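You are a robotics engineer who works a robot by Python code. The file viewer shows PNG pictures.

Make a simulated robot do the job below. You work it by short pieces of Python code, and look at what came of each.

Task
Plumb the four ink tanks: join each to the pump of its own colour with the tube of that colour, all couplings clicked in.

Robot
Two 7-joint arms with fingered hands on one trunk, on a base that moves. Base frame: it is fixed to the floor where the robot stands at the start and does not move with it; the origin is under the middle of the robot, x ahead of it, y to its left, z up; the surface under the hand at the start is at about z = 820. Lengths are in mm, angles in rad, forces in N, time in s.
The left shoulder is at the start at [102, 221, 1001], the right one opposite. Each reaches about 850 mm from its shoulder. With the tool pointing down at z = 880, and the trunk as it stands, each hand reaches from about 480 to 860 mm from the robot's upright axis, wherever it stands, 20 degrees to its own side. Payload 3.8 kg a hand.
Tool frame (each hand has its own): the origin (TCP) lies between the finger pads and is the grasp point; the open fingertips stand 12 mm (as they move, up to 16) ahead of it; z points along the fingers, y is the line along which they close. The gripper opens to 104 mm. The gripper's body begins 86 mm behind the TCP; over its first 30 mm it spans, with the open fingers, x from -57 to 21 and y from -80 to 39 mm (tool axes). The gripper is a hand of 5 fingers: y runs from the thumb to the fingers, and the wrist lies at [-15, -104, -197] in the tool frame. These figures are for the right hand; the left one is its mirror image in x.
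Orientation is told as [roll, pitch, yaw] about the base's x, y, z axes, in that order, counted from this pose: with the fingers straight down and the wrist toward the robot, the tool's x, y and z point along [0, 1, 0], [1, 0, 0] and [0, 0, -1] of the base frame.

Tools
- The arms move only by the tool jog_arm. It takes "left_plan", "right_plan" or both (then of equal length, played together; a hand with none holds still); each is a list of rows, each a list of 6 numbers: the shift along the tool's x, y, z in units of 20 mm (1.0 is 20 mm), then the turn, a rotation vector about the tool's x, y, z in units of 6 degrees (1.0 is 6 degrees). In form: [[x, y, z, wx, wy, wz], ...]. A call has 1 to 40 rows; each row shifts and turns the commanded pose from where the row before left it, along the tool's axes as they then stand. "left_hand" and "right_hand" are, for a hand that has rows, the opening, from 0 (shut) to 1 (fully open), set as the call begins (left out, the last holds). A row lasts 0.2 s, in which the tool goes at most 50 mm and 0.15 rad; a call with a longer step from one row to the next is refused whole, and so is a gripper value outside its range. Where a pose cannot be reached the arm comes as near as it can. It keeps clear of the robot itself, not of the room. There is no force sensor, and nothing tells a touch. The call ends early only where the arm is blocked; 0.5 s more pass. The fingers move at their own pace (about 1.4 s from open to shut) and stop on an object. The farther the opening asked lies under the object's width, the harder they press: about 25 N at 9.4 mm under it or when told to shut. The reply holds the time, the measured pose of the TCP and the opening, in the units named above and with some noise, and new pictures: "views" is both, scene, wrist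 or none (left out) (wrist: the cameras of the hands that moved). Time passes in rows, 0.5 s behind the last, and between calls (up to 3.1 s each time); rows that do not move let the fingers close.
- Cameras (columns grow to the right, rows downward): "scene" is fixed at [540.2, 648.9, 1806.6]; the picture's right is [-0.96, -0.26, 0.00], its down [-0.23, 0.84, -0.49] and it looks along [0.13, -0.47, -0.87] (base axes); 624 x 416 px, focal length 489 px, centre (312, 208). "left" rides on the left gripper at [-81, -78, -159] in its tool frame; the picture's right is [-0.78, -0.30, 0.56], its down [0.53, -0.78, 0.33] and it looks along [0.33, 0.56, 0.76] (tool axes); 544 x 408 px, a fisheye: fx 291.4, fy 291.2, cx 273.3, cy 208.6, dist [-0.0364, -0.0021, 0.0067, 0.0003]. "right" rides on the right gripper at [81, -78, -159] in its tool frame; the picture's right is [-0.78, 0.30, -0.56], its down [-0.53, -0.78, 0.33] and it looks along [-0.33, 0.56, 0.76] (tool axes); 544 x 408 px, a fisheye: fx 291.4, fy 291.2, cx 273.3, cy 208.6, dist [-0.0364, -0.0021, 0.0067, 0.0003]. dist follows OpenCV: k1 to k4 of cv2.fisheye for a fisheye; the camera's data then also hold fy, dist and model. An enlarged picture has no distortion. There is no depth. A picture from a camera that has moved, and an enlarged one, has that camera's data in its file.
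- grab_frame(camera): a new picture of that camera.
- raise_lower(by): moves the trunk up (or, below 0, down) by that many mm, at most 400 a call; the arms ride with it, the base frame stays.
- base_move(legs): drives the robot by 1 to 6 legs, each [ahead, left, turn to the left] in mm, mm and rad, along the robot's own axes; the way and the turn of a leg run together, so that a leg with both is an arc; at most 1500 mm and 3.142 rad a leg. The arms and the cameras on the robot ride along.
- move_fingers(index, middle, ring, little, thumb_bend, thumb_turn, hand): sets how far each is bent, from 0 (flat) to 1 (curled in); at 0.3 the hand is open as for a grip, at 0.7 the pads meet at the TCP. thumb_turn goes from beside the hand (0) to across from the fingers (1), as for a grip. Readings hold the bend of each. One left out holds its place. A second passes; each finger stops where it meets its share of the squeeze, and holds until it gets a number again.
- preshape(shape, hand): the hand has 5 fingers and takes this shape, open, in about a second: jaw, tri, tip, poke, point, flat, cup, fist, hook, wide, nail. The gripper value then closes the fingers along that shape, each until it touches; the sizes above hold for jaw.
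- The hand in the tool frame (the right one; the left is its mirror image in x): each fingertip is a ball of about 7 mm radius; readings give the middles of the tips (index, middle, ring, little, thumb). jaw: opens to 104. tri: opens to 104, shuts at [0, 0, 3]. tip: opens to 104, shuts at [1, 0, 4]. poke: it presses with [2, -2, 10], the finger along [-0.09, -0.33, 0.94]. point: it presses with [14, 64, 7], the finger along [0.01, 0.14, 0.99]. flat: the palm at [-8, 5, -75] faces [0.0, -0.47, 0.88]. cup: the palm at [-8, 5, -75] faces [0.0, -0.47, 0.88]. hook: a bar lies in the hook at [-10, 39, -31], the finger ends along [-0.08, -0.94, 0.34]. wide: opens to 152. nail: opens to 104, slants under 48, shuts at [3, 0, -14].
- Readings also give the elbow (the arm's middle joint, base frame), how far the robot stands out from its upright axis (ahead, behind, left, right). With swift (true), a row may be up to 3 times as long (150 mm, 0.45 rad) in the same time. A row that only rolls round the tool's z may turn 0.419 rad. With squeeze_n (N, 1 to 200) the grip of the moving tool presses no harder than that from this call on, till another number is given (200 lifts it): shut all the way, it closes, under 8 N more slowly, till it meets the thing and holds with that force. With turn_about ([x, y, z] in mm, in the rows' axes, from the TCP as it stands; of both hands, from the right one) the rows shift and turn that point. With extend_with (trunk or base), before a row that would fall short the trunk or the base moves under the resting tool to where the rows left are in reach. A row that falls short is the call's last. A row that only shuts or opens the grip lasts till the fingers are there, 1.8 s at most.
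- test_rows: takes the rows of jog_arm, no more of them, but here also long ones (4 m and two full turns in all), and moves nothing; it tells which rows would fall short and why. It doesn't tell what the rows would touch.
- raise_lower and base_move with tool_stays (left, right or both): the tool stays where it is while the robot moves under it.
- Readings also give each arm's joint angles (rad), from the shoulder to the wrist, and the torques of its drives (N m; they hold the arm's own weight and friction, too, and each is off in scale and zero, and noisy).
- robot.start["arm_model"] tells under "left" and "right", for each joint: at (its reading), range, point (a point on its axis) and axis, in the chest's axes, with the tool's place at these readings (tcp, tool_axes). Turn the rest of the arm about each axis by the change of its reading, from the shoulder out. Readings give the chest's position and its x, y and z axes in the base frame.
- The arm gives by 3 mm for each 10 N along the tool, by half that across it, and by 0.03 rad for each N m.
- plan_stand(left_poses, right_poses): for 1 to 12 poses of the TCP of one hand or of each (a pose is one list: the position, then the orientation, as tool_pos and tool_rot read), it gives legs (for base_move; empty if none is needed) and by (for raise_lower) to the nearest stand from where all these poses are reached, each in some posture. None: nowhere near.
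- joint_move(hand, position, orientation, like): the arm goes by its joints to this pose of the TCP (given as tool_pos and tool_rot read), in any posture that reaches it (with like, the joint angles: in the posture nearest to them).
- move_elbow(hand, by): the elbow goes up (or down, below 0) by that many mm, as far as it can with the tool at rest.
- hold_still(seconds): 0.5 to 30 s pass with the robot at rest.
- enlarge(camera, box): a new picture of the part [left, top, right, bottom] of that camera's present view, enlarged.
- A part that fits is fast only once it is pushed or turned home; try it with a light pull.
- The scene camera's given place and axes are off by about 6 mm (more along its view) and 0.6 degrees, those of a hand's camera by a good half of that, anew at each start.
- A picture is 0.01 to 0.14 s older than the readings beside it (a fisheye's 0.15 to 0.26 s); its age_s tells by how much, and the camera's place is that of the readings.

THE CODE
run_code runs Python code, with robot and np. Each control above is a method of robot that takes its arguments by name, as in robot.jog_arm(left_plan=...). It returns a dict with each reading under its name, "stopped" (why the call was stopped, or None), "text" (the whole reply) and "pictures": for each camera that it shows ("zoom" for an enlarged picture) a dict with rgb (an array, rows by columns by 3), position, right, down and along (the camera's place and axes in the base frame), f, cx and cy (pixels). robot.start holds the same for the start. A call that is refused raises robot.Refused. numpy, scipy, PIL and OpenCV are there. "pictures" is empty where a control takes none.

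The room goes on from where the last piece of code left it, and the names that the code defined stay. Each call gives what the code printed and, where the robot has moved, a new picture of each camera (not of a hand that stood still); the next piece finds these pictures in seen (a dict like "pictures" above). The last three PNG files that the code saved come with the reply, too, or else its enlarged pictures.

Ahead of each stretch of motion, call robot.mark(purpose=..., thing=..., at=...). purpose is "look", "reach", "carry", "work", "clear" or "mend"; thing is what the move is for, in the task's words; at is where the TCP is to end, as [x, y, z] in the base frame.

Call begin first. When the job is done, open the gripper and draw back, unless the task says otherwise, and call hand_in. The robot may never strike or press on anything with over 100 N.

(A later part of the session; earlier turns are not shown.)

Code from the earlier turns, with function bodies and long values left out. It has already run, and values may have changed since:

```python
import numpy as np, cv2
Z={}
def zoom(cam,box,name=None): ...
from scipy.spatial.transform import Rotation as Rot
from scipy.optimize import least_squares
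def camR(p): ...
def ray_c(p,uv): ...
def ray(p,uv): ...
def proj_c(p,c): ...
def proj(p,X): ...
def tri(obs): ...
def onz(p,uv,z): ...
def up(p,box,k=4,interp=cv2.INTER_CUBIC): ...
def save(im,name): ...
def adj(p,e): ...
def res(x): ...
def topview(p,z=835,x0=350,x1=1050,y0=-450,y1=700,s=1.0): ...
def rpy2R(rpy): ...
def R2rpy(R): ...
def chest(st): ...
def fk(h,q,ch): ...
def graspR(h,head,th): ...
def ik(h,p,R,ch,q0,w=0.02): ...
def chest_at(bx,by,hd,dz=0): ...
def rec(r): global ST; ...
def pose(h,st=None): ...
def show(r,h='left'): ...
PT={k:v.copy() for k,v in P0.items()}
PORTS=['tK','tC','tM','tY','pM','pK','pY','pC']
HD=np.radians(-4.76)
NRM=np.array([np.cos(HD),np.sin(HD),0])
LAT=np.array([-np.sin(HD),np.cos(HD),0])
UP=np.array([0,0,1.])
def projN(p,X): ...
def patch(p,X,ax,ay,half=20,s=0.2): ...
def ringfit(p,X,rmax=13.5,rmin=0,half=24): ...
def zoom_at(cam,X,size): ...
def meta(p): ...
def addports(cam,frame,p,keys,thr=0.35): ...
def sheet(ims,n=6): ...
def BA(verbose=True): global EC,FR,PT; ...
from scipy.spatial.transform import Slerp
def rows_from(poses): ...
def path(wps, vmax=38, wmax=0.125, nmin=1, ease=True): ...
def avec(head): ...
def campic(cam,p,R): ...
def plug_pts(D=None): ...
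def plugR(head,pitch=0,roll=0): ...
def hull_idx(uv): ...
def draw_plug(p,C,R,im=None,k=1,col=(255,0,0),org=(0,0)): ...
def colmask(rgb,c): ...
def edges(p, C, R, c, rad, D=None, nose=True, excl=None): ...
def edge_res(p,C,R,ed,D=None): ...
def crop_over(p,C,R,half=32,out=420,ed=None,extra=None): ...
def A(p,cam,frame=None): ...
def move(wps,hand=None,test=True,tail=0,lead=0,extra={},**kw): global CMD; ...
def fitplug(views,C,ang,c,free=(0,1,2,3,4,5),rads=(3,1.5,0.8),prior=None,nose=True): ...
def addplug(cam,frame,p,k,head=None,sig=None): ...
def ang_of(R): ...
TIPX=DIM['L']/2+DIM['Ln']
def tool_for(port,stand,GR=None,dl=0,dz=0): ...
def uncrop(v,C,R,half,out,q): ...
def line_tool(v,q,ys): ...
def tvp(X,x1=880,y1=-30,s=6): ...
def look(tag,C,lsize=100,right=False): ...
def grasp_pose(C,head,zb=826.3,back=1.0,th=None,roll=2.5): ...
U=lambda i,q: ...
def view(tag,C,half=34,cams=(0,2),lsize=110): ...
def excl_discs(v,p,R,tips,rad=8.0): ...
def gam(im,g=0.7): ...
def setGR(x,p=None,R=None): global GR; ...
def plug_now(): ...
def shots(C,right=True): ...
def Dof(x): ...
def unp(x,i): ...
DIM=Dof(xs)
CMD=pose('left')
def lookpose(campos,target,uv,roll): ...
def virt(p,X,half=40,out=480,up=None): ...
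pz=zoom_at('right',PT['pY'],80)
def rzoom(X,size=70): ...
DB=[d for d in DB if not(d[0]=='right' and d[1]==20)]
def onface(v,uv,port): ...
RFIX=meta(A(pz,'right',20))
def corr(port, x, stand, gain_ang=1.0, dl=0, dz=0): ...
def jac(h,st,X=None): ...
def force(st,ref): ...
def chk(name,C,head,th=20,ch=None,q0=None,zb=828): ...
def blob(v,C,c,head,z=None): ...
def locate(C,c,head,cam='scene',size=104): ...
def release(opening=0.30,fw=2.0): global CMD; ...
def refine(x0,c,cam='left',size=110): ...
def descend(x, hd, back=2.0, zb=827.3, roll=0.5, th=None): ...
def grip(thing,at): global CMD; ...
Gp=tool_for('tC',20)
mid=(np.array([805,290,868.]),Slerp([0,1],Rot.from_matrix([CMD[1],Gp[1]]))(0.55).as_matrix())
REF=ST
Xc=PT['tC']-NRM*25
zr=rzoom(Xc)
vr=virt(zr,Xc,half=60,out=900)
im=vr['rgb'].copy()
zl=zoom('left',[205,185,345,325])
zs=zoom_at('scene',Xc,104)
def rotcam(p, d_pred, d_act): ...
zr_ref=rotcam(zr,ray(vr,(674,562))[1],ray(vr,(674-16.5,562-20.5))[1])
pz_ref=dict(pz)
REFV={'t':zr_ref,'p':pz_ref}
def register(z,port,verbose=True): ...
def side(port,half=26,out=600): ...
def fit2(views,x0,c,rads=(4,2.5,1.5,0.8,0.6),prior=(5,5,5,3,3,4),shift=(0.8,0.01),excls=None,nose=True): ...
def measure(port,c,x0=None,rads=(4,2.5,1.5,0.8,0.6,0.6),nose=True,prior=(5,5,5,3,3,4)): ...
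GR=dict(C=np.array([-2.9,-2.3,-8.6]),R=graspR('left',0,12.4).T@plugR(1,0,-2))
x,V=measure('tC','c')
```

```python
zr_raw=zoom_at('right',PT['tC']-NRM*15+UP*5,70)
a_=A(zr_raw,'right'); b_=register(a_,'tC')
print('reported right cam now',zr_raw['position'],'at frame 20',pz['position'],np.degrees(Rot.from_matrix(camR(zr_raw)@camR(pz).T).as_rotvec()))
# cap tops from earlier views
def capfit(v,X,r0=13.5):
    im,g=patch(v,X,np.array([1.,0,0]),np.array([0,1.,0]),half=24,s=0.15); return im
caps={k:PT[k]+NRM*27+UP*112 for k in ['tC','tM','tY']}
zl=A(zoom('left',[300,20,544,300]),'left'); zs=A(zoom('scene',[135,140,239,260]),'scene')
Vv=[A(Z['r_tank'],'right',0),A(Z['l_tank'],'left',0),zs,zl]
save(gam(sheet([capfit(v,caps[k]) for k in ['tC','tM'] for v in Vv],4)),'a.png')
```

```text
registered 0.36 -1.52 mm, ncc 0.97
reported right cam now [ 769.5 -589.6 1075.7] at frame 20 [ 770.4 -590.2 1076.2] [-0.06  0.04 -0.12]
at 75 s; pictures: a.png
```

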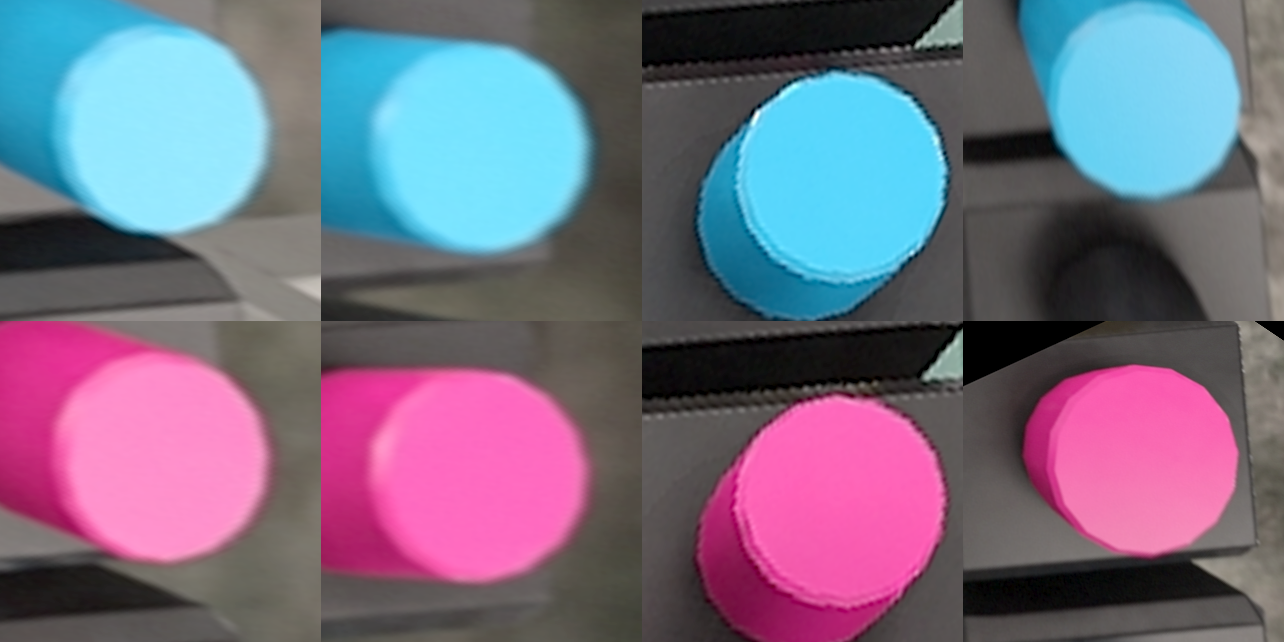

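```python
def cap_pts(r=15.3,h=13,b=1.2):
    an=np.linspace(0,2*np.pi,48,endpoint=False)
    return np.array([[r_*np.cos(a),r_*np.sin(a),z] for z,r_ in[(0,r-b),(-b,r),(-h,r)] for a in an])
def capobs(v,X,c,r=15.3):
    m=cv2.GaussianBlur(colmask(v['rgb'],c),(0,0),0.7); Vp=cap_pts(r); Rc=camR(v); d=X-v['position']; D=np.linalg.norm(d); d/=D
    e1=np.cross(d,UP); e1/=np.linalg.norm(e1); e2=np.cross(d,e1); pm=v['f']/D; s=np.zeros(2); H,W=m.shape
    for rad in (4,2,1):
        Xc=X+s[0]*e1+s[1]*e2; uv=projN(v,Xc+Vp); idx=hull_idx(uv); cen=uv.mean(0); E=[]
        for i,j in zip(idx,np.roll(idx,-1)):
            if i>=96 or j>=96: 
                if not((i>=96)!=(j>=96)): continue
            e=uv[j]-uv[i]; n=np.array([e[1],-e[0]])/(np.linalg.norm(e)+1e-9)
            if n@(uv[i]-cen)<0: n=-n
            q=(uv[i]+uv[j])/2; ts=np.arange(-rad*pm-2,rad*pm+2,0.25); pts=(q+ts[:,None]*n).astype('f4')
            if pts.min()<1 or pts[:,0].max()>W-2 or pts[:,1].max()>H-2: continue
            vv=cv2.remap(m,pts[None,:,0],pts[None,:,1],cv2.INTER_LINEAR)[0]; g=-(vv[8:]-vv[:-8]); k=g.argmax()
            if g[k]<0.2: continue
            lo,hi=max(k-6,0),min(k+7,len(g)); w=np.clip(g[lo:hi]-0.6*g[k],0,None); E.append((i,j,n,q+n*(w*ts[4:-4][lo:hi]).sum()/w.sum()))
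        def f(z):
            uv=projN(v,X+z[0]*e1+z[1]*e2+Vp); return np.array([n@((uv[i]+uv[j])/2-q)/pm+z[2] for i,j,n,q in E])
        o=least_squares(f,np.r_[s,0],loss='cauchy',f_scale=0.4); s=o.x[:2]
    return projN(v,X+s[0]*e1+s[1]*e2),o.x,len(E)
PK={'tC':[(164,130),(163,148),(199,176),(184,102)],'tM':[(164,136),(160,154),(198,178),(184,138)]}
for k in PK:
    obs=[(v,projN(v,caps[k]+np.array([q[0]*0.15-24,q[1]*0.15-24,0]))) for v,q in zip(Vv,PK[k])]
    X,e=tri(obs[:3]); print(k,X,e,tri(obs)); PT['f'+k]=X
PT['ftY']=PT['ftM']+PT['tY']-PT['tM']
rawV=[('right',0,Z['r_tank']),('left',0,Z['l_tank']),('scene',0,zoom('scene',[135,140,239,260])),('left',21,zoom('left',[300,20,544,300]))]
for cam,fr,z in rawV:
    v=A(z,cam,fr)
    for k,c in [('ftC','c'),('ftM','m'),('ftY','y')]:
        if fr==21 and k=='ftY': continue
        uv,o,n=capobs(v,PT[k],c); print(cam,fr,k,o,n); DB.append((cam,fr,meta(z),k,uv,0.8 if fr!=21 else 1.5))
BA(); print(PT['ftC'],PT['ftM'],PT['ftY']); e=FR[('left',21)]; print('frame 21 shift',camR(zl)@e[:3],np.degrees(e[3:]))
```

```text
tC [932.27 259.89 973.74] [0.1, 0.2, 0.3] (array([932.15, 259.83, 973.56]), [0.3, 0.4, 0.2, 0.6])
tM [927.45 198.01 973.69] [0.2, 0.0, 0.3] (array([927.26, 197.59, 973.46]), [0.6, 0.5, 0.5, 1.3])
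right 0 ftC [-0.77  0.83  1.53] 25
right 0 ftM [-0.17 -0.71  1.45] 29
right 0 ftY [-0.08 -0.88  1.55] 29
left 0 ftC [ 0.06 -0.91  0.75] 28
left 0 ftM [ 0.02 -0.24  1.37] 28
left 0 ftY [ 0.03 -0.41  1.49] 26
scene 0 ftC [-0.1   0.1   1.28] 26
scene 0 ftM [-0.16  0.03  1.33] 27
scene 0 ftY [0. 0. 0.] 0
left 21 ftC [-0.53  0.61  1.22] 28
left 21 ftM [1.26 1.63 1.29] 8
cost 30.922648806746167 n 130 zport,zplug [867.53 826.72] [1.17 1.23]
scene [-2.08  1.82 -1.9 ] [ 0.33 -0.3  -0.21]
right [3.63 4.09 3.59] [ 0.22  0.1  -0.07]
left [ 0.87  1.26 -0.18] [-0.06  0.   -0.42]
tK [901.27 324.31 867.54]; tC [896.4  262.61 867.55]; tM [891.81 200.83 867.53]; tY [887.01 139.02 867.53]; pM [875.48  -9.52 867.52]; pK [871.39 -61.33 867.55]; pY [ 867.4  -113.18  867.52]; pC [ 863.37 -165.02  867.49]; y1 [899.1  474.35 826.74]; y2 [874.95 414.96 826.73]; c1 [798.41 374.55 826.48]; k1 [605.13  63.25 826.64]; k2 [580.18   4.41 826.65]; m1 [ 731.81 -266.04  826.7 ]; m2 [ 680.98 -304.58  826.71]; c2 [824.57 316.17 826.54]; 
outliers [('left', 0, 'k1t', np.float64(2.2)), ('right', 0, 'ftC', np.float64(1.7)), ('left', 0, 'k2t', np.float64(1.5)), ('left', 0, 'ftC', np.float64(1.1)), ('left', 2, 'c2', np.float64(1.1))]
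frames {('right', 0): ([0.6, -0.1, 0.2], [0.09, 0.05, -0.04]), ('right', 1): ([-0.3, -0.1, -0.0], [0.01, -0.05, -0.01]), ('right', 2): ([0.1, -0.2, 0.1], [0.03, 0.04, 0.04]), ('right', 20): ([-0.1, 0.7, -0.2], [-0.09, -0.02, -0.01])}
[931.74 260.   974.39] [927.14 197.88 974.05] [922.27 136.25 974.47]
frame 21 shift [0.58 0.87 0.4 ] [ 0.01  0.   -0.02]
at 75 s; pictures: 277_zoom.png, 278_zoom.png
```

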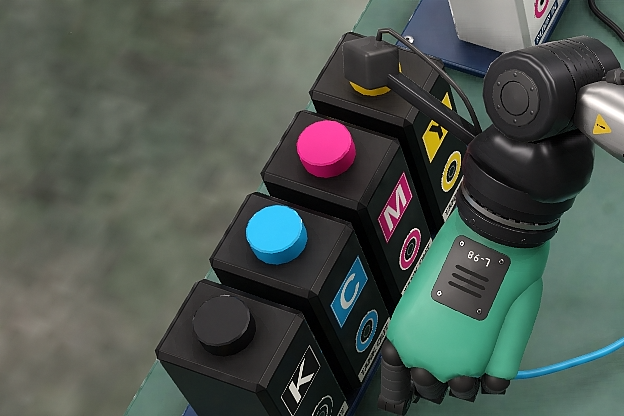

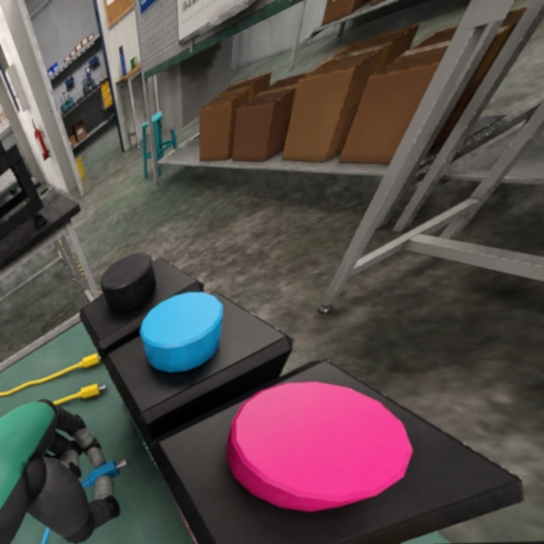

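```python
DB=[d for d in DB if not(d[0]=='scene' and d[3]=='ftY')]
def tipoff(x,port):
    tip=x[:3]+plugR(*x[3:6])[:,0]*TIPX; return np.array([(tip-PT[port])@v for v in (NRM,LAT,UP)])
zraw=zoom_at('left',x[:3],100); outs=[]
for vl in (A(zraw,'left'),A(zraw,'left',21)):
    xx,ims=fit2([vl,V[1]],x,'c',rads=(2,1,0.6,0.6)); print(xx,tipoff(xx,'tC')); outs.append(xx)
x=(outs[0]+outs[1])/2; setGR(x)
G1=corr('tC',x,11,0.7); G2=corr('tC',x,3.5,0.7)
robot.mark(purpose='carry',thing='cyan coupling to the cyan tank port',at=[float(v) for v in G2[0]])
r=move([G1,G2],vmax=6); REF=ST
vr=side('tC')
```

```text
[852.53 267.33 869.67  -4.47   0.59  -4.02   0.     0.    -0.08  -0.  ] [-19.96   1.18   2.37]
[853.03 268.43 869.21  -4.06   1.15  -9.49   0.     0.    -0.46  -0.  ] [-19.56   2.5    2.14]
in hand: C [ -1.38  -2.34 -10.79] tip [-25.03  -1.66  -5.93] theta_eff 11.6 yaw 1.6
5 rows; meas-cmd [ 0.02  1.67 -0.38] [-0.29 -0.2   0.08]
t 75.8 stopped None pos [867.6, 267.4, 857.0] rot [-0.21, 0.006, 1.465] gap 6.7
 q [2.353, 0.967, -2.126, 1.241, 1.192, -1.452, 1.897] elbow [478.0, 238.6, 1066.6] tau [13.74, -4.85, 7.14, -2.03, -0.75, -0.01, -0.04]
 tips [[-3.4, 10.4, -12.7], [8.7, -2.5, -59.1], [25.1, -4.0, -66.0], [36.5, -5.3, -70.6], [-3.8, -13.9, -14.6]] bend [0.74, 1.0, 1.0, 1.0, 0.5, 1.0]
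registered -2.32 -2.67 mm, ncc 0.97
pred tip-port (n,l,z) [-5.9   0.26  0.48] ang [-4.43  0.4 ] F [0. 0. 0.]
at 76 s; pictures: scene, left, a.png
```

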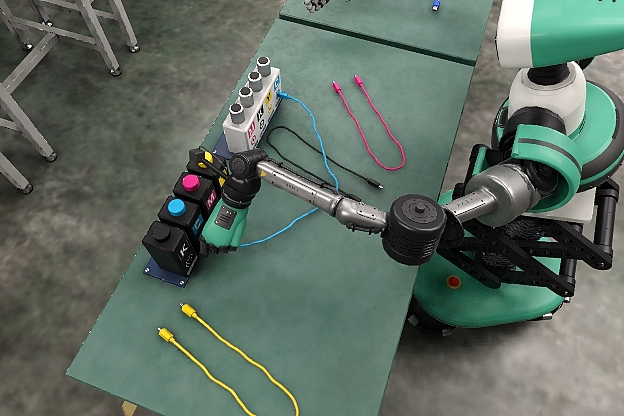

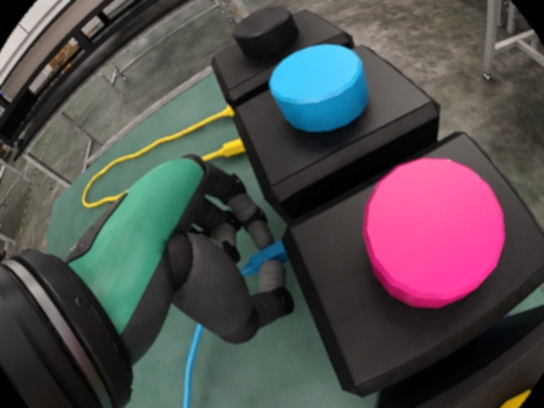

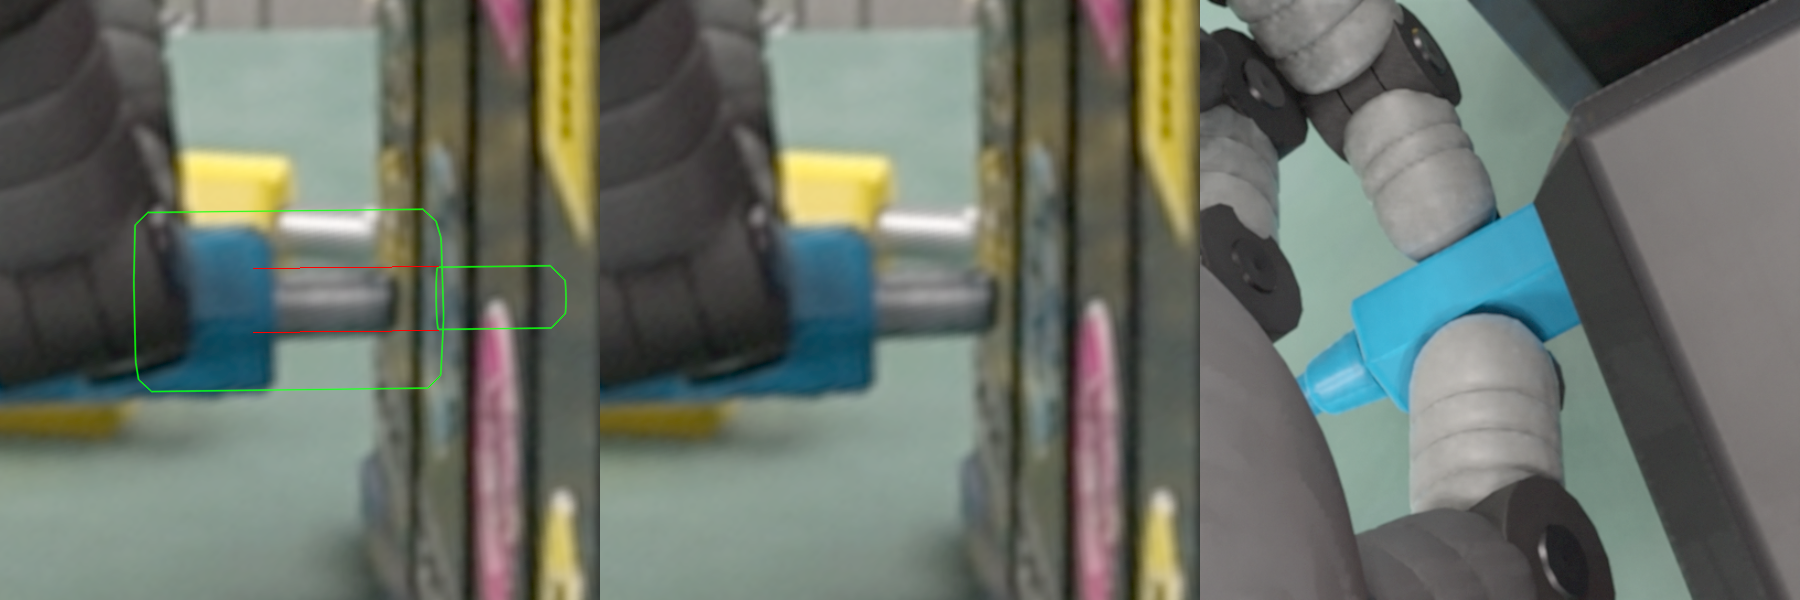

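```python
robot.mark(purpose='work',thing='cyan coupling into the cyan tank port',at=[float(v) for v in CMD[0]+NRM*18])
r=move([(CMD[0]+NRM*2+UP*0.4,CMD[1]),(CMD[0]+NRM*9+UP*0.4,CMD[1])],vmax=3.5)
vr=side('tC')
```

```text
4 rows; meas-cmd [-1.05  2.41 -0.98] [-0.27 -0.09  0.08]
t 77.9 stopped None pos [875.5, 267.4, 856.8] rot [-0.208, 0.006, 1.465] gap 6.0
 q [2.332, 0.935, -2.117, 1.189, 1.203, -1.442, 1.881] elbow [484.1, 231.2, 1067.3] tau [15.63, -6.49, 8.38, -1.97, -0.72, 0.62, 0.08]
 tips [[-6.5, 10.3, -12.0], [9.0, -2.0, -58.7], [25.1, -4.0, -66.0], [36.5, -5.3, -70.6], [-3.0, -14.7, -14.8]] bend [0.74, 1.0, 1.0, 1.0, 0.5, 1.0]
registered -1.61 -2.49 mm, ncc 0.96
pred tip-port (n,l,z) [2.   0.92 0.23] ang [-4.43  0.29] F [ 2.18 -1.64  2.15]
at 78 s; pictures: scene, left, a.png
```

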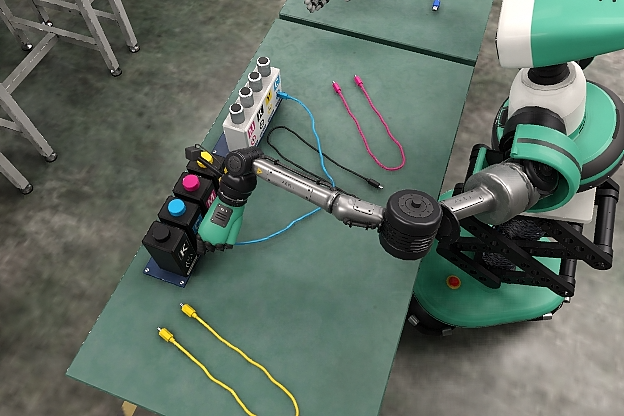

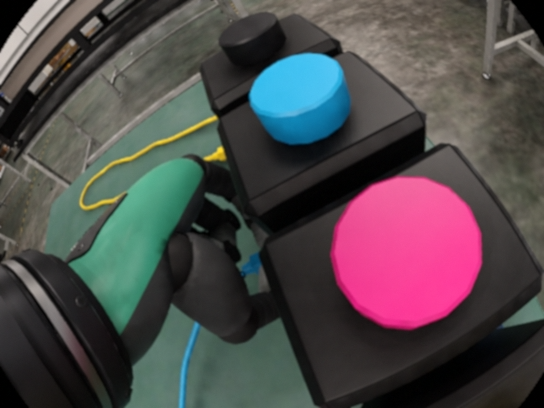

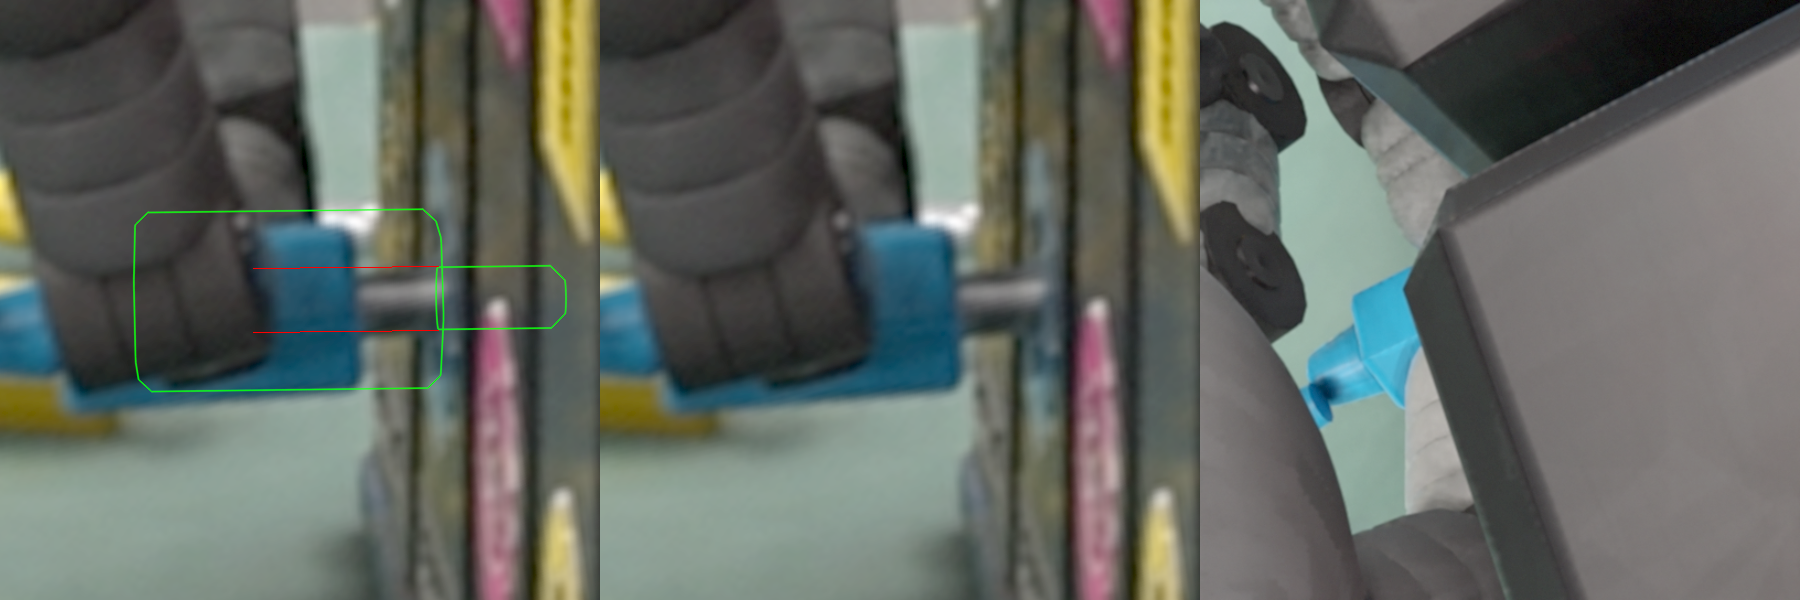

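```python
r=move([(CMD[0]+NRM*13+LAT*0.5,CMD[1])],vmax=3.5)
vr=side('tC')
```

```text
6 rows; meas-cmd [-3.15  1.2   0.52] [ 0.14 -0.01  0.13]
t 79.6 stopped None pos [886.4, 265.6, 858.3] rot [-0.206, -0.001, 1.466] gap 6.0
 q [2.302, 0.888, -2.105, 1.112, 1.215, -1.431, 1.855] elbow [497.6, 217.3, 1062.6] tau [16.4, -6.2, 8.12, -3.8, -1.82, 2.43, 0.38]
 tips [[-2.9, 9.9, -12.3], [9.0, -2.0, -58.7], [25.1, -4.0, -66.0], [36.5, -5.3, -70.6], [-0.9, -14.3, -14.5]] bend [0.74, 1.0, 1.0, 1.0, 0.5, 1.0]
registered -0.93 -1.61 mm, ncc 0.92
pred tip-port (n,l,z) [13.03 -0.03  1.67] ang [-4.38  0.18] F [12.67  3.82 -0.03]
at 80 s; pictures: scene, left, a.png
```

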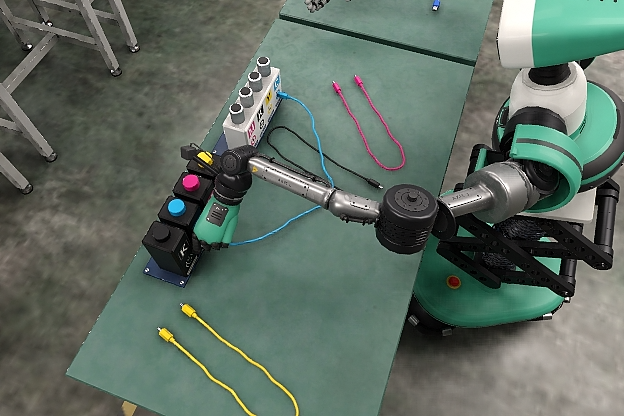

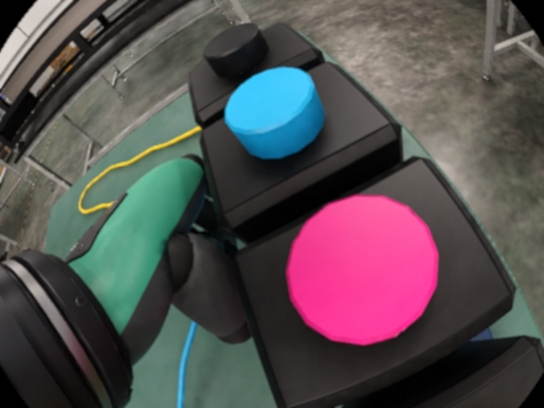

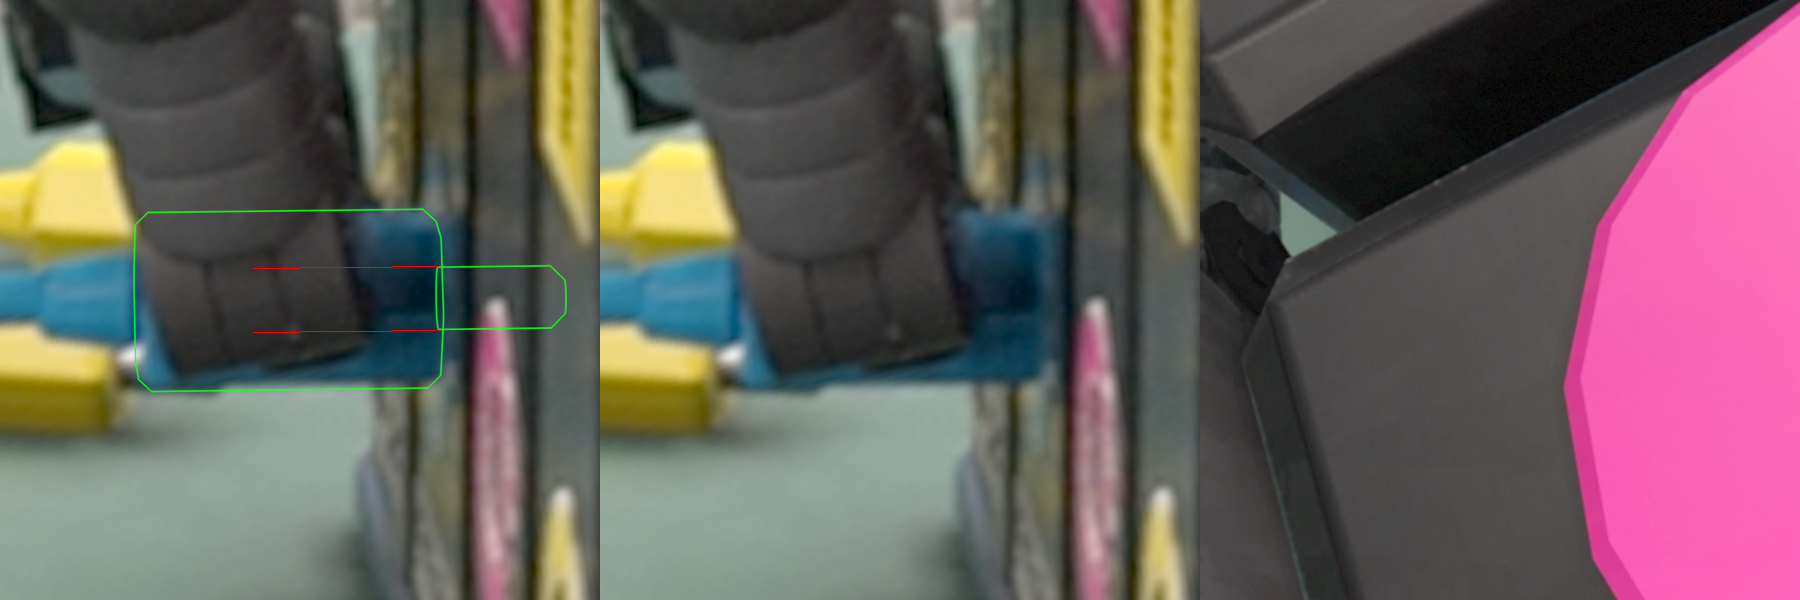

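```python
r=move([(CMD[0]-NRM*8.0,CMD[1])],vmax=4.5,ease=False)
vr=side('tC')
S=A(robot.grab_frame(camera='scene')['pictures']['scene'],'scene'); save(topview(S,z=824),'b.png')
zk=zoom('scene',[305,160,409,229]); save(zk['rgb'],'c.png')
```

```text
2 rows; meas-cmd [1.72 0.13 0.32] [ 0.25 -0.08 -0.04]
t 80.5 stopped None pos [883.3, 265.2, 858.1] rot [-0.207, -0.003, 1.463] gap 6.0
 q [2.313, 0.909, -2.103, 1.147, 1.201, -1.438, 1.866] elbow [494.1, 224.8, 1063.9] tau [13.63, -3.57, 5.83, -2.57, -0.4, -0.59, -0.12]
 tips [[-2.9, 9.9, -12.3], [9.0, -2.0, -58.7], [25.1, -4.0, -66.0], [36.5, -5.3, -70.6], [-3.3, -14.2, -15.1]] bend [0.74, 1.0, 1.0, 1.0, 0.5, 1.0]
registered -3.35 -3.32 mm, ncc 0.94
pred tip-port (n,l,z) [ 9.96 -0.77  1.49] ang [-4.55  0.25] F [-2.71  0.34 -1.28]
at 80 s; pictures: scene, a.png, b.png, c.png
```

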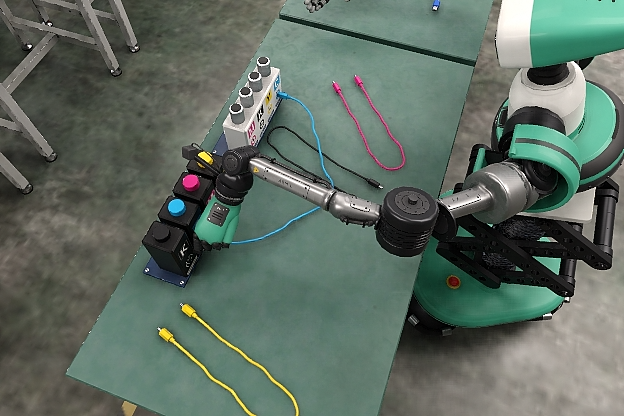

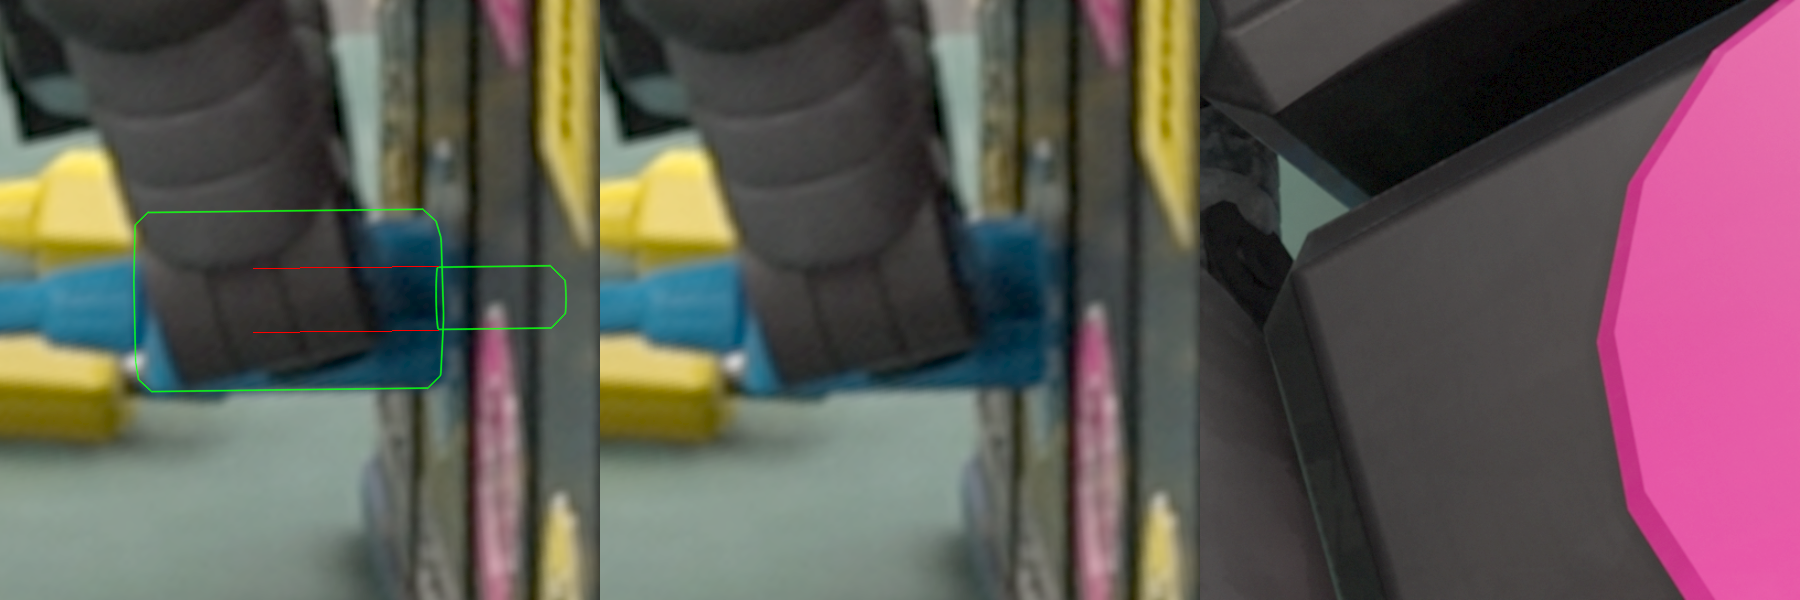

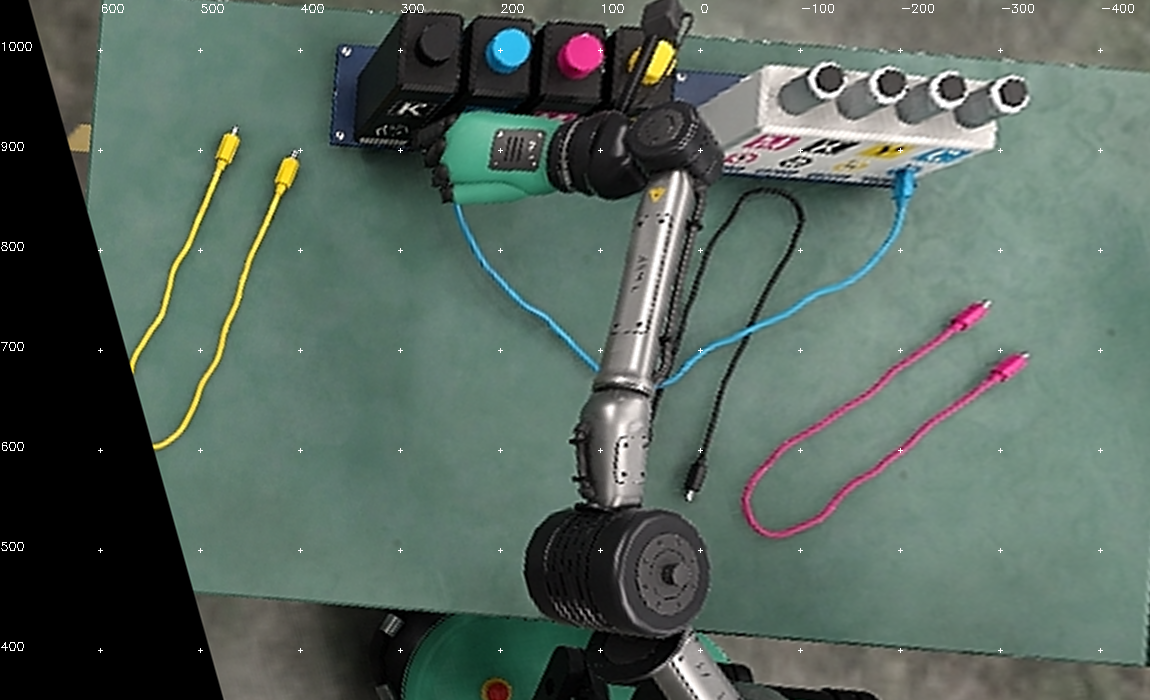

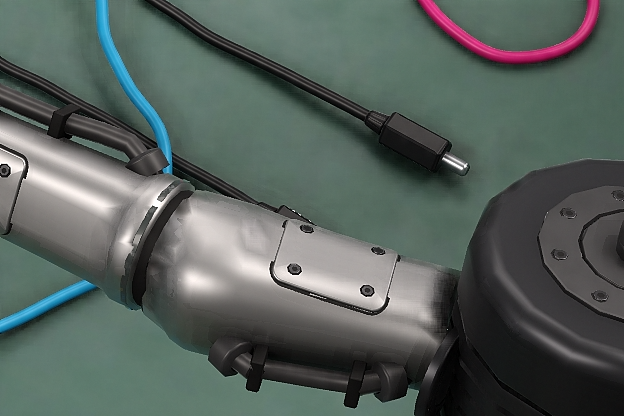

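```python
xk1=np.r_[PT['k1'],156,0,0]; hd=156
G=grasp_pose(xk1[:3],hd,zb=827.3,back=2.0,roll=0.5)
p0,R0_=CMD
relp=[(p0+NRM*2,R0_),(p0+NRM*2,R0_),(p0+NRM*1+UP*3,R0_),(p0-NRM*3+UP*12,R0_),(p0-NRM*12+UP*28,R0_)]
wps=[(np.array([810,240,915.]),graspR('left',-35,16)),(np.array([700,160,915.]),graspR('left',-105,20)),(np.array([625,90,890.]),graspR('left',-170,20)),(G[0]+[0,0,34],G[1])]
pl=path([relp[-1]]+wps); print(len(pl))
print(robot.test_rows(left_plan=rows_from([CMD,relp[-1]]+pl[1:]+[G]))['text'])
q=np.array(ST['left_joint angles']); ch=chest(ST)
for p_,R_ in pl[::4]+[G]:
    q,e,mg=ik('left',p_,R_,ch,q); pts=fk('left',q,ch)[2]; print(p_.round(),q,round(e,1),'elbow',pts[3].round(),'wrist',pts[5].round(),'cam',(p_+R_@[-81,-78,-159]).round())
```

```text
31
every row is in reach
left fingertips at the last pose, as now bent (base frame): [[602.0, 53.0, 826.0], [632.0, 53.0, 864.0], [649.0, 48.0, 866.0], [661.0, 44.0, 867.0], [613.0, 74.0, 828.0]]
[870. 266. 886.] [ 2.15  1.   -1.72  1.22  1.   -1.61  1.8 ] 0.0 elbow [ 485.  241. 1040.] wrist [ 804.  168. 1076.] cam [ 908.  184. 1058.]
[818. 244. 914.] [ 2.04  1.34 -1.45  1.66  1.01 -1.5   1.5 ] 0.0 elbow [ 407.  296. 1017.] wrist [ 707.  189. 1100.] cam [ 809.  159. 1089.]
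[770. 215. 915.] [ 1.84  1.57 -1.22  1.86  1.28 -1.26  1.06] 0.0 elbow [ 342.  317. 1008.] wrist [ 644.  223. 1100.] cam [ 721.  149. 1092.]
[727. 182. 915.] [ 1.76  1.69 -1.15  1.89  1.69 -1.12  0.49] 0.0 elbow [ 308.  322. 1013.] wrist [ 619.  253. 1098.] cam [ 652.  152. 1092.]
[689. 150. 914.] [ 1.77  1.68 -1.18  1.83  2.05 -1.21 -0.05] 0.0 elbow [ 312.  322. 1012.] wrist [ 626.  267. 1095.] cam [ 609.  162. 1092.]
[654. 119. 906.] [ 1.7   1.59 -1.12  1.78  2.23 -1.41 -0.45] 0.0 elbow [ 339.  318. 1008.] wrist [ 652.  252. 1086.] cam [ 588.  167. 1083.]
[626.  91. 891.] [ 1.7   1.44 -1.14  1.74  2.29 -1.63 -0.75] 0.0 elbow [380. 307. 999.] wrist [ 686.  209. 1071.] cam [ 589.  163. 1068.]
[608.  68. 859.] [ 1.92  1.29 -1.48  1.73  2.32 -1.76 -1.09] 0.0 elbow [ 422.  289. 1004.] wrist [ 716.  146. 1039.] cam [ 609.  150. 1036.]
[604.  62. 813.] [ 1.9   1.25 -1.58  1.73  2.28 -1.72 -1.23] 0.0 elbow [433. 283. 999.] wrist [722. 126. 993.] cam [617. 144. 990.]
at 80 s; pictures: scene
```

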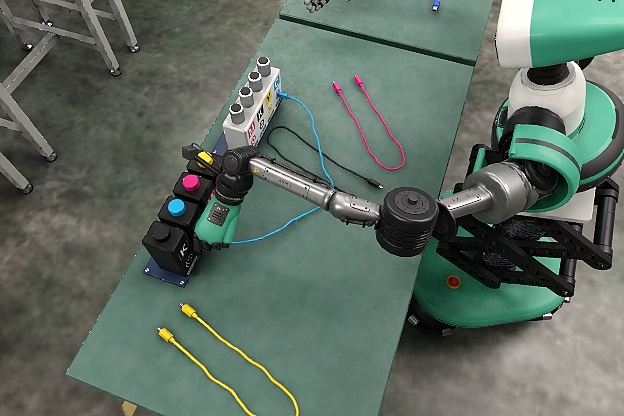

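```python
r=release()
robot.mark(purpose='reach',thing='black tube, first coupling',at=[float(v) for v in G[0]])
r=move(wps,wmax=0.135)
xs_,ims_=refine(xk1,'k',cam='scene',size=104); x,im=refine(xk1,'k')
zp=register(rzoom(PT['tC']-NRM*12),'tC')
save(gam(np.hstack([im,ims_,virt(zp,PT['tC']-NRM*12,half=30,out=500)['rgb']])),'a.png')
```

```text
t 82.0 stopped None pos [870.3, 266.6, 885.7] rot [-0.205, -0.003, 1.463] gap 31.7
 q [2.377, 0.942, -2.105, 1.199, 1.199, -1.492, 1.848] elbow [484.7, 233.0, 1072.7] tau [13.76, -5.42, 6.85, -2.31, -0.67, -0.08, -0.04]
 tips [[-1.8, 22.8, -12.8], [8.4, -4.1, -47.7], [24.9, -8.3, -56.0], [37.0, -7.9, -64.0], [-2.5, -24.1, -15.0]] bend [0.7, 0.93, 0.96, 0.98, 0.5, 1.0]
28 rows; meas-cmd [ 0.8   0.4  -0.77] [-0.2   0.02 -0.13]
t 88.1 stopped None pos [605.0, 62.4, 846.5] rot [-0.348, -0.012, -1.992] gap 31.7
 q [2.307, 1.206, -1.995, 1.712, 2.412, -1.703, -1.279] elbow [430.3, 280.0, 1040.9] tau [10.44, -4.36, 7.7, -1.11, 0.74, -0.11, 0.04]
 tips [[-1.8, 22.8, -12.8], [9.0, -4.2, -47.2], [24.9, -8.3, -56.0], [35.9, -8.4, -61.5], [-2.5, -24.1, -15.0]] bend [0.7, 0.93, 0.95, 0.96, 0.5, 1.0]
refined [604.48  62.72 826.74 158.34   0.     0.  ] shift [-0.65 -0.53  0.1   2.34]
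refined [604.06  63.04 826.74 157.63   0.     0.  ] shift [-1.08 -0.2   0.1   1.63]
registered -2.47 -2.93 mm, ncc 0.95
at 88 s; pictures: scene, left, a.png
```

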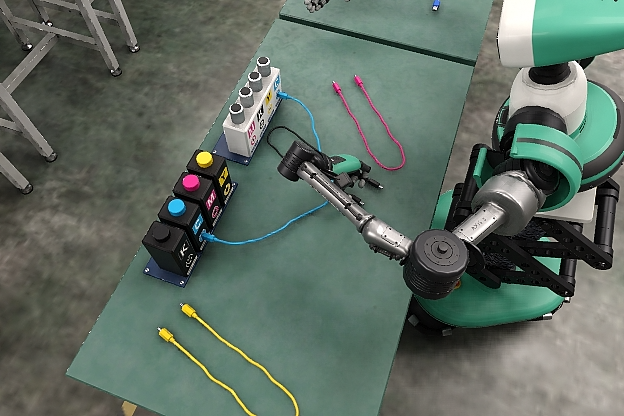

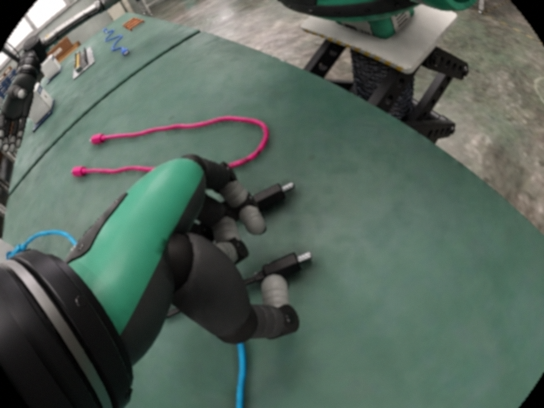

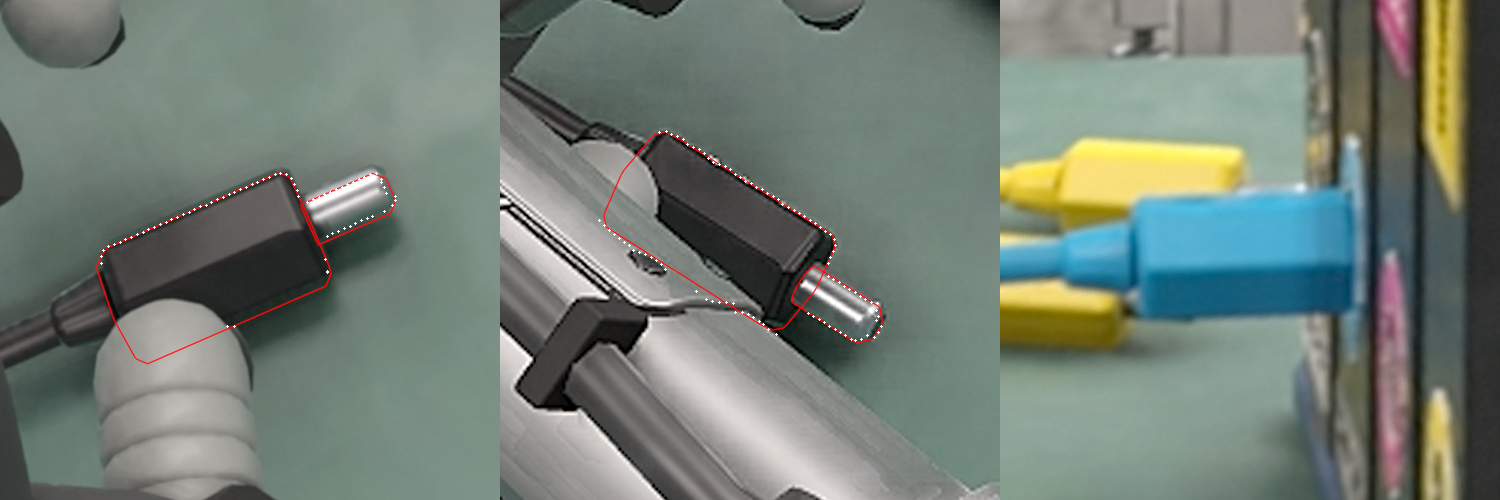

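```python
r=descend(x,157.6,back=1.5)
p,R=pose('left'); x2,im=refine(x,'k'); mid=p+R@np.array([-2.2,-0.6,-14]); d=mid-x2[:3]
print('pinch-plug along,left,up',d@avec(x2[3]),d@avec(x2[3]+90),d[2]); save(gam(im),'b.png')
if abs(d@avec(x2[3])+1.5)<2.5 and abs(d@avec(x2[3]+90))<3 and d[2]<4.2:
    ok=grip('black tube to the black tank',PT['tK']-NRM*40)
    GR=dict(C=np.array([-2.0,-2.3,-9.0]),R=graspR('left',0,12).T@plugR(1,0,-2)); x0=plug_now()
    x,ims=fit2([A(zoom_at('left',x0[:3],100),'left')],x0,'k',rads=(3,2,1,0.6),prior=(3,3,1,3,3,4)); setGR(x); save(gam(np.hstack(ims),0.55),'a.png')
```

```text
5 rows; meas-cmd [ 0.8  -0.06  0.13] [ 0.01  0.06 -0.07]
t 89.4 stopped None pos [603.1, 61.7, 813.4] rot [-0.35, -0.009, -1.963] gap 32.0
 q [2.269, 1.215, -2.042, 1.726, 2.382, -1.625, -1.304] elbow [425.3, 282.8, 1037.8] tau [9.93, -2.85, 7.3, -0.07, 0.6, -0.08, -0.01]
 tips [[-1.8, 22.8, -12.8], [9.0, -4.2, -47.2], [24.9, -8.3, -56.0], [35.9, -8.4, -61.5], [-1.5, -23.9, -15.5]] bend [0.7, 0.93, 0.95, 0.96, 0.5, 1.0]
refined [605.11  64.38 826.74 160.51   0.     0.  ] shift [1.05 1.33 0.   2.87]
pinch-plug along,left,up -1.7668030838972966 2.6126175006767145 0.5599680929165061
shut: tips [ -2.5  15.  -14.1] [ -3.2 -18.5 -15.2] sep 33.5
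unexpected width
in hand: C [-1.65  0.43 -9.56] tip [-25.17  -0.12  -4.11] theta_eff 13.1 yaw -1.3
at 90 s; pictures: scene, left, b.png, a.png
```

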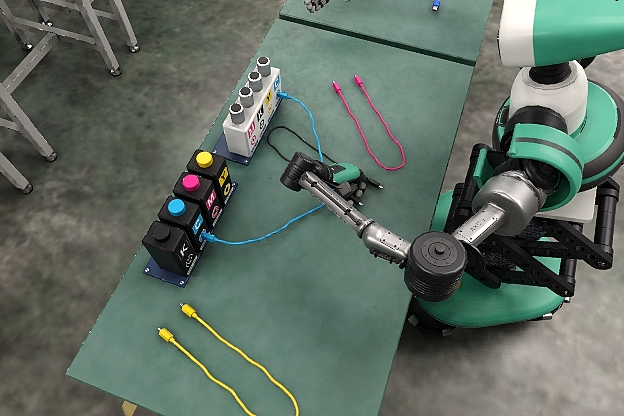

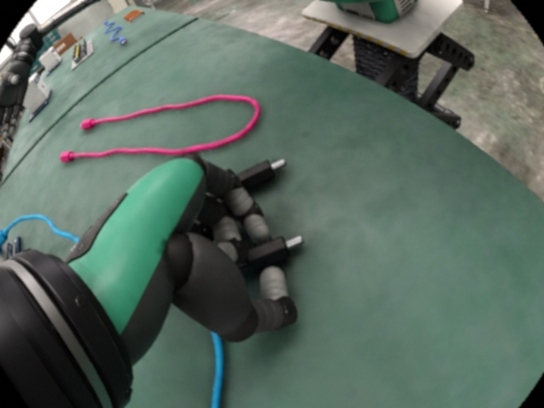

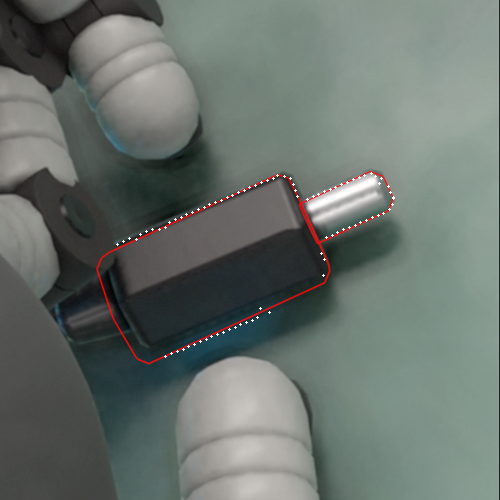

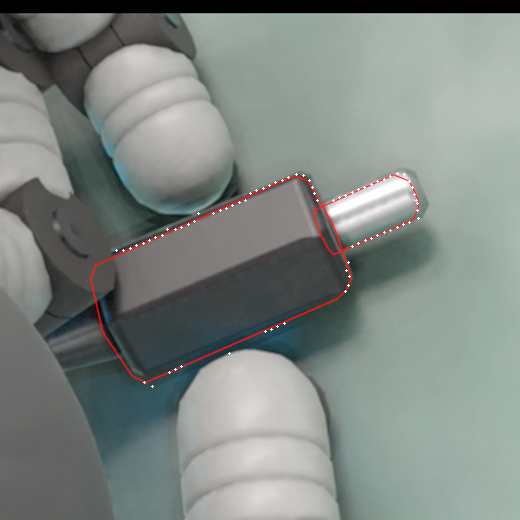

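```python
r=move([(CMD[0]+[0,0,0.9],CMD[1])],hand=0.0,extra=dict(squeeze_n=7),tail=2,ease=False)
save(gam(zoom('left',[225,205,325,305])['rgb'],0.55),'a.png')
```

```text
3 rows; meas-cmd [ 0.8  -0.06 -0.57] [ 0.01  0.06 -0.07]
t 91.3 stopped None pos [603.1, 61.7, 813.6] rot [-0.35, -0.009, -1.963] gap 12.0
 q [2.267, 1.215, -2.04, 1.726, 2.382, -1.625, -1.304] elbow [425.3, 282.8, 1037.8] tau [10.55, -3.44, 7.35, -0.72, 0.74, -0.22, -0.01]
 tips [[-2.7, 10.9, -14.3], [9.3, -4.2, -53.2], [24.9, -6.8, -61.3], [36.1, -6.9, -67.3], [-3.1, -15.9, -15.1]] bend [0.74, 0.98, 0.99, 1.0, 0.5, 1.0]
at 91 s; pictures: scene, a.png
```

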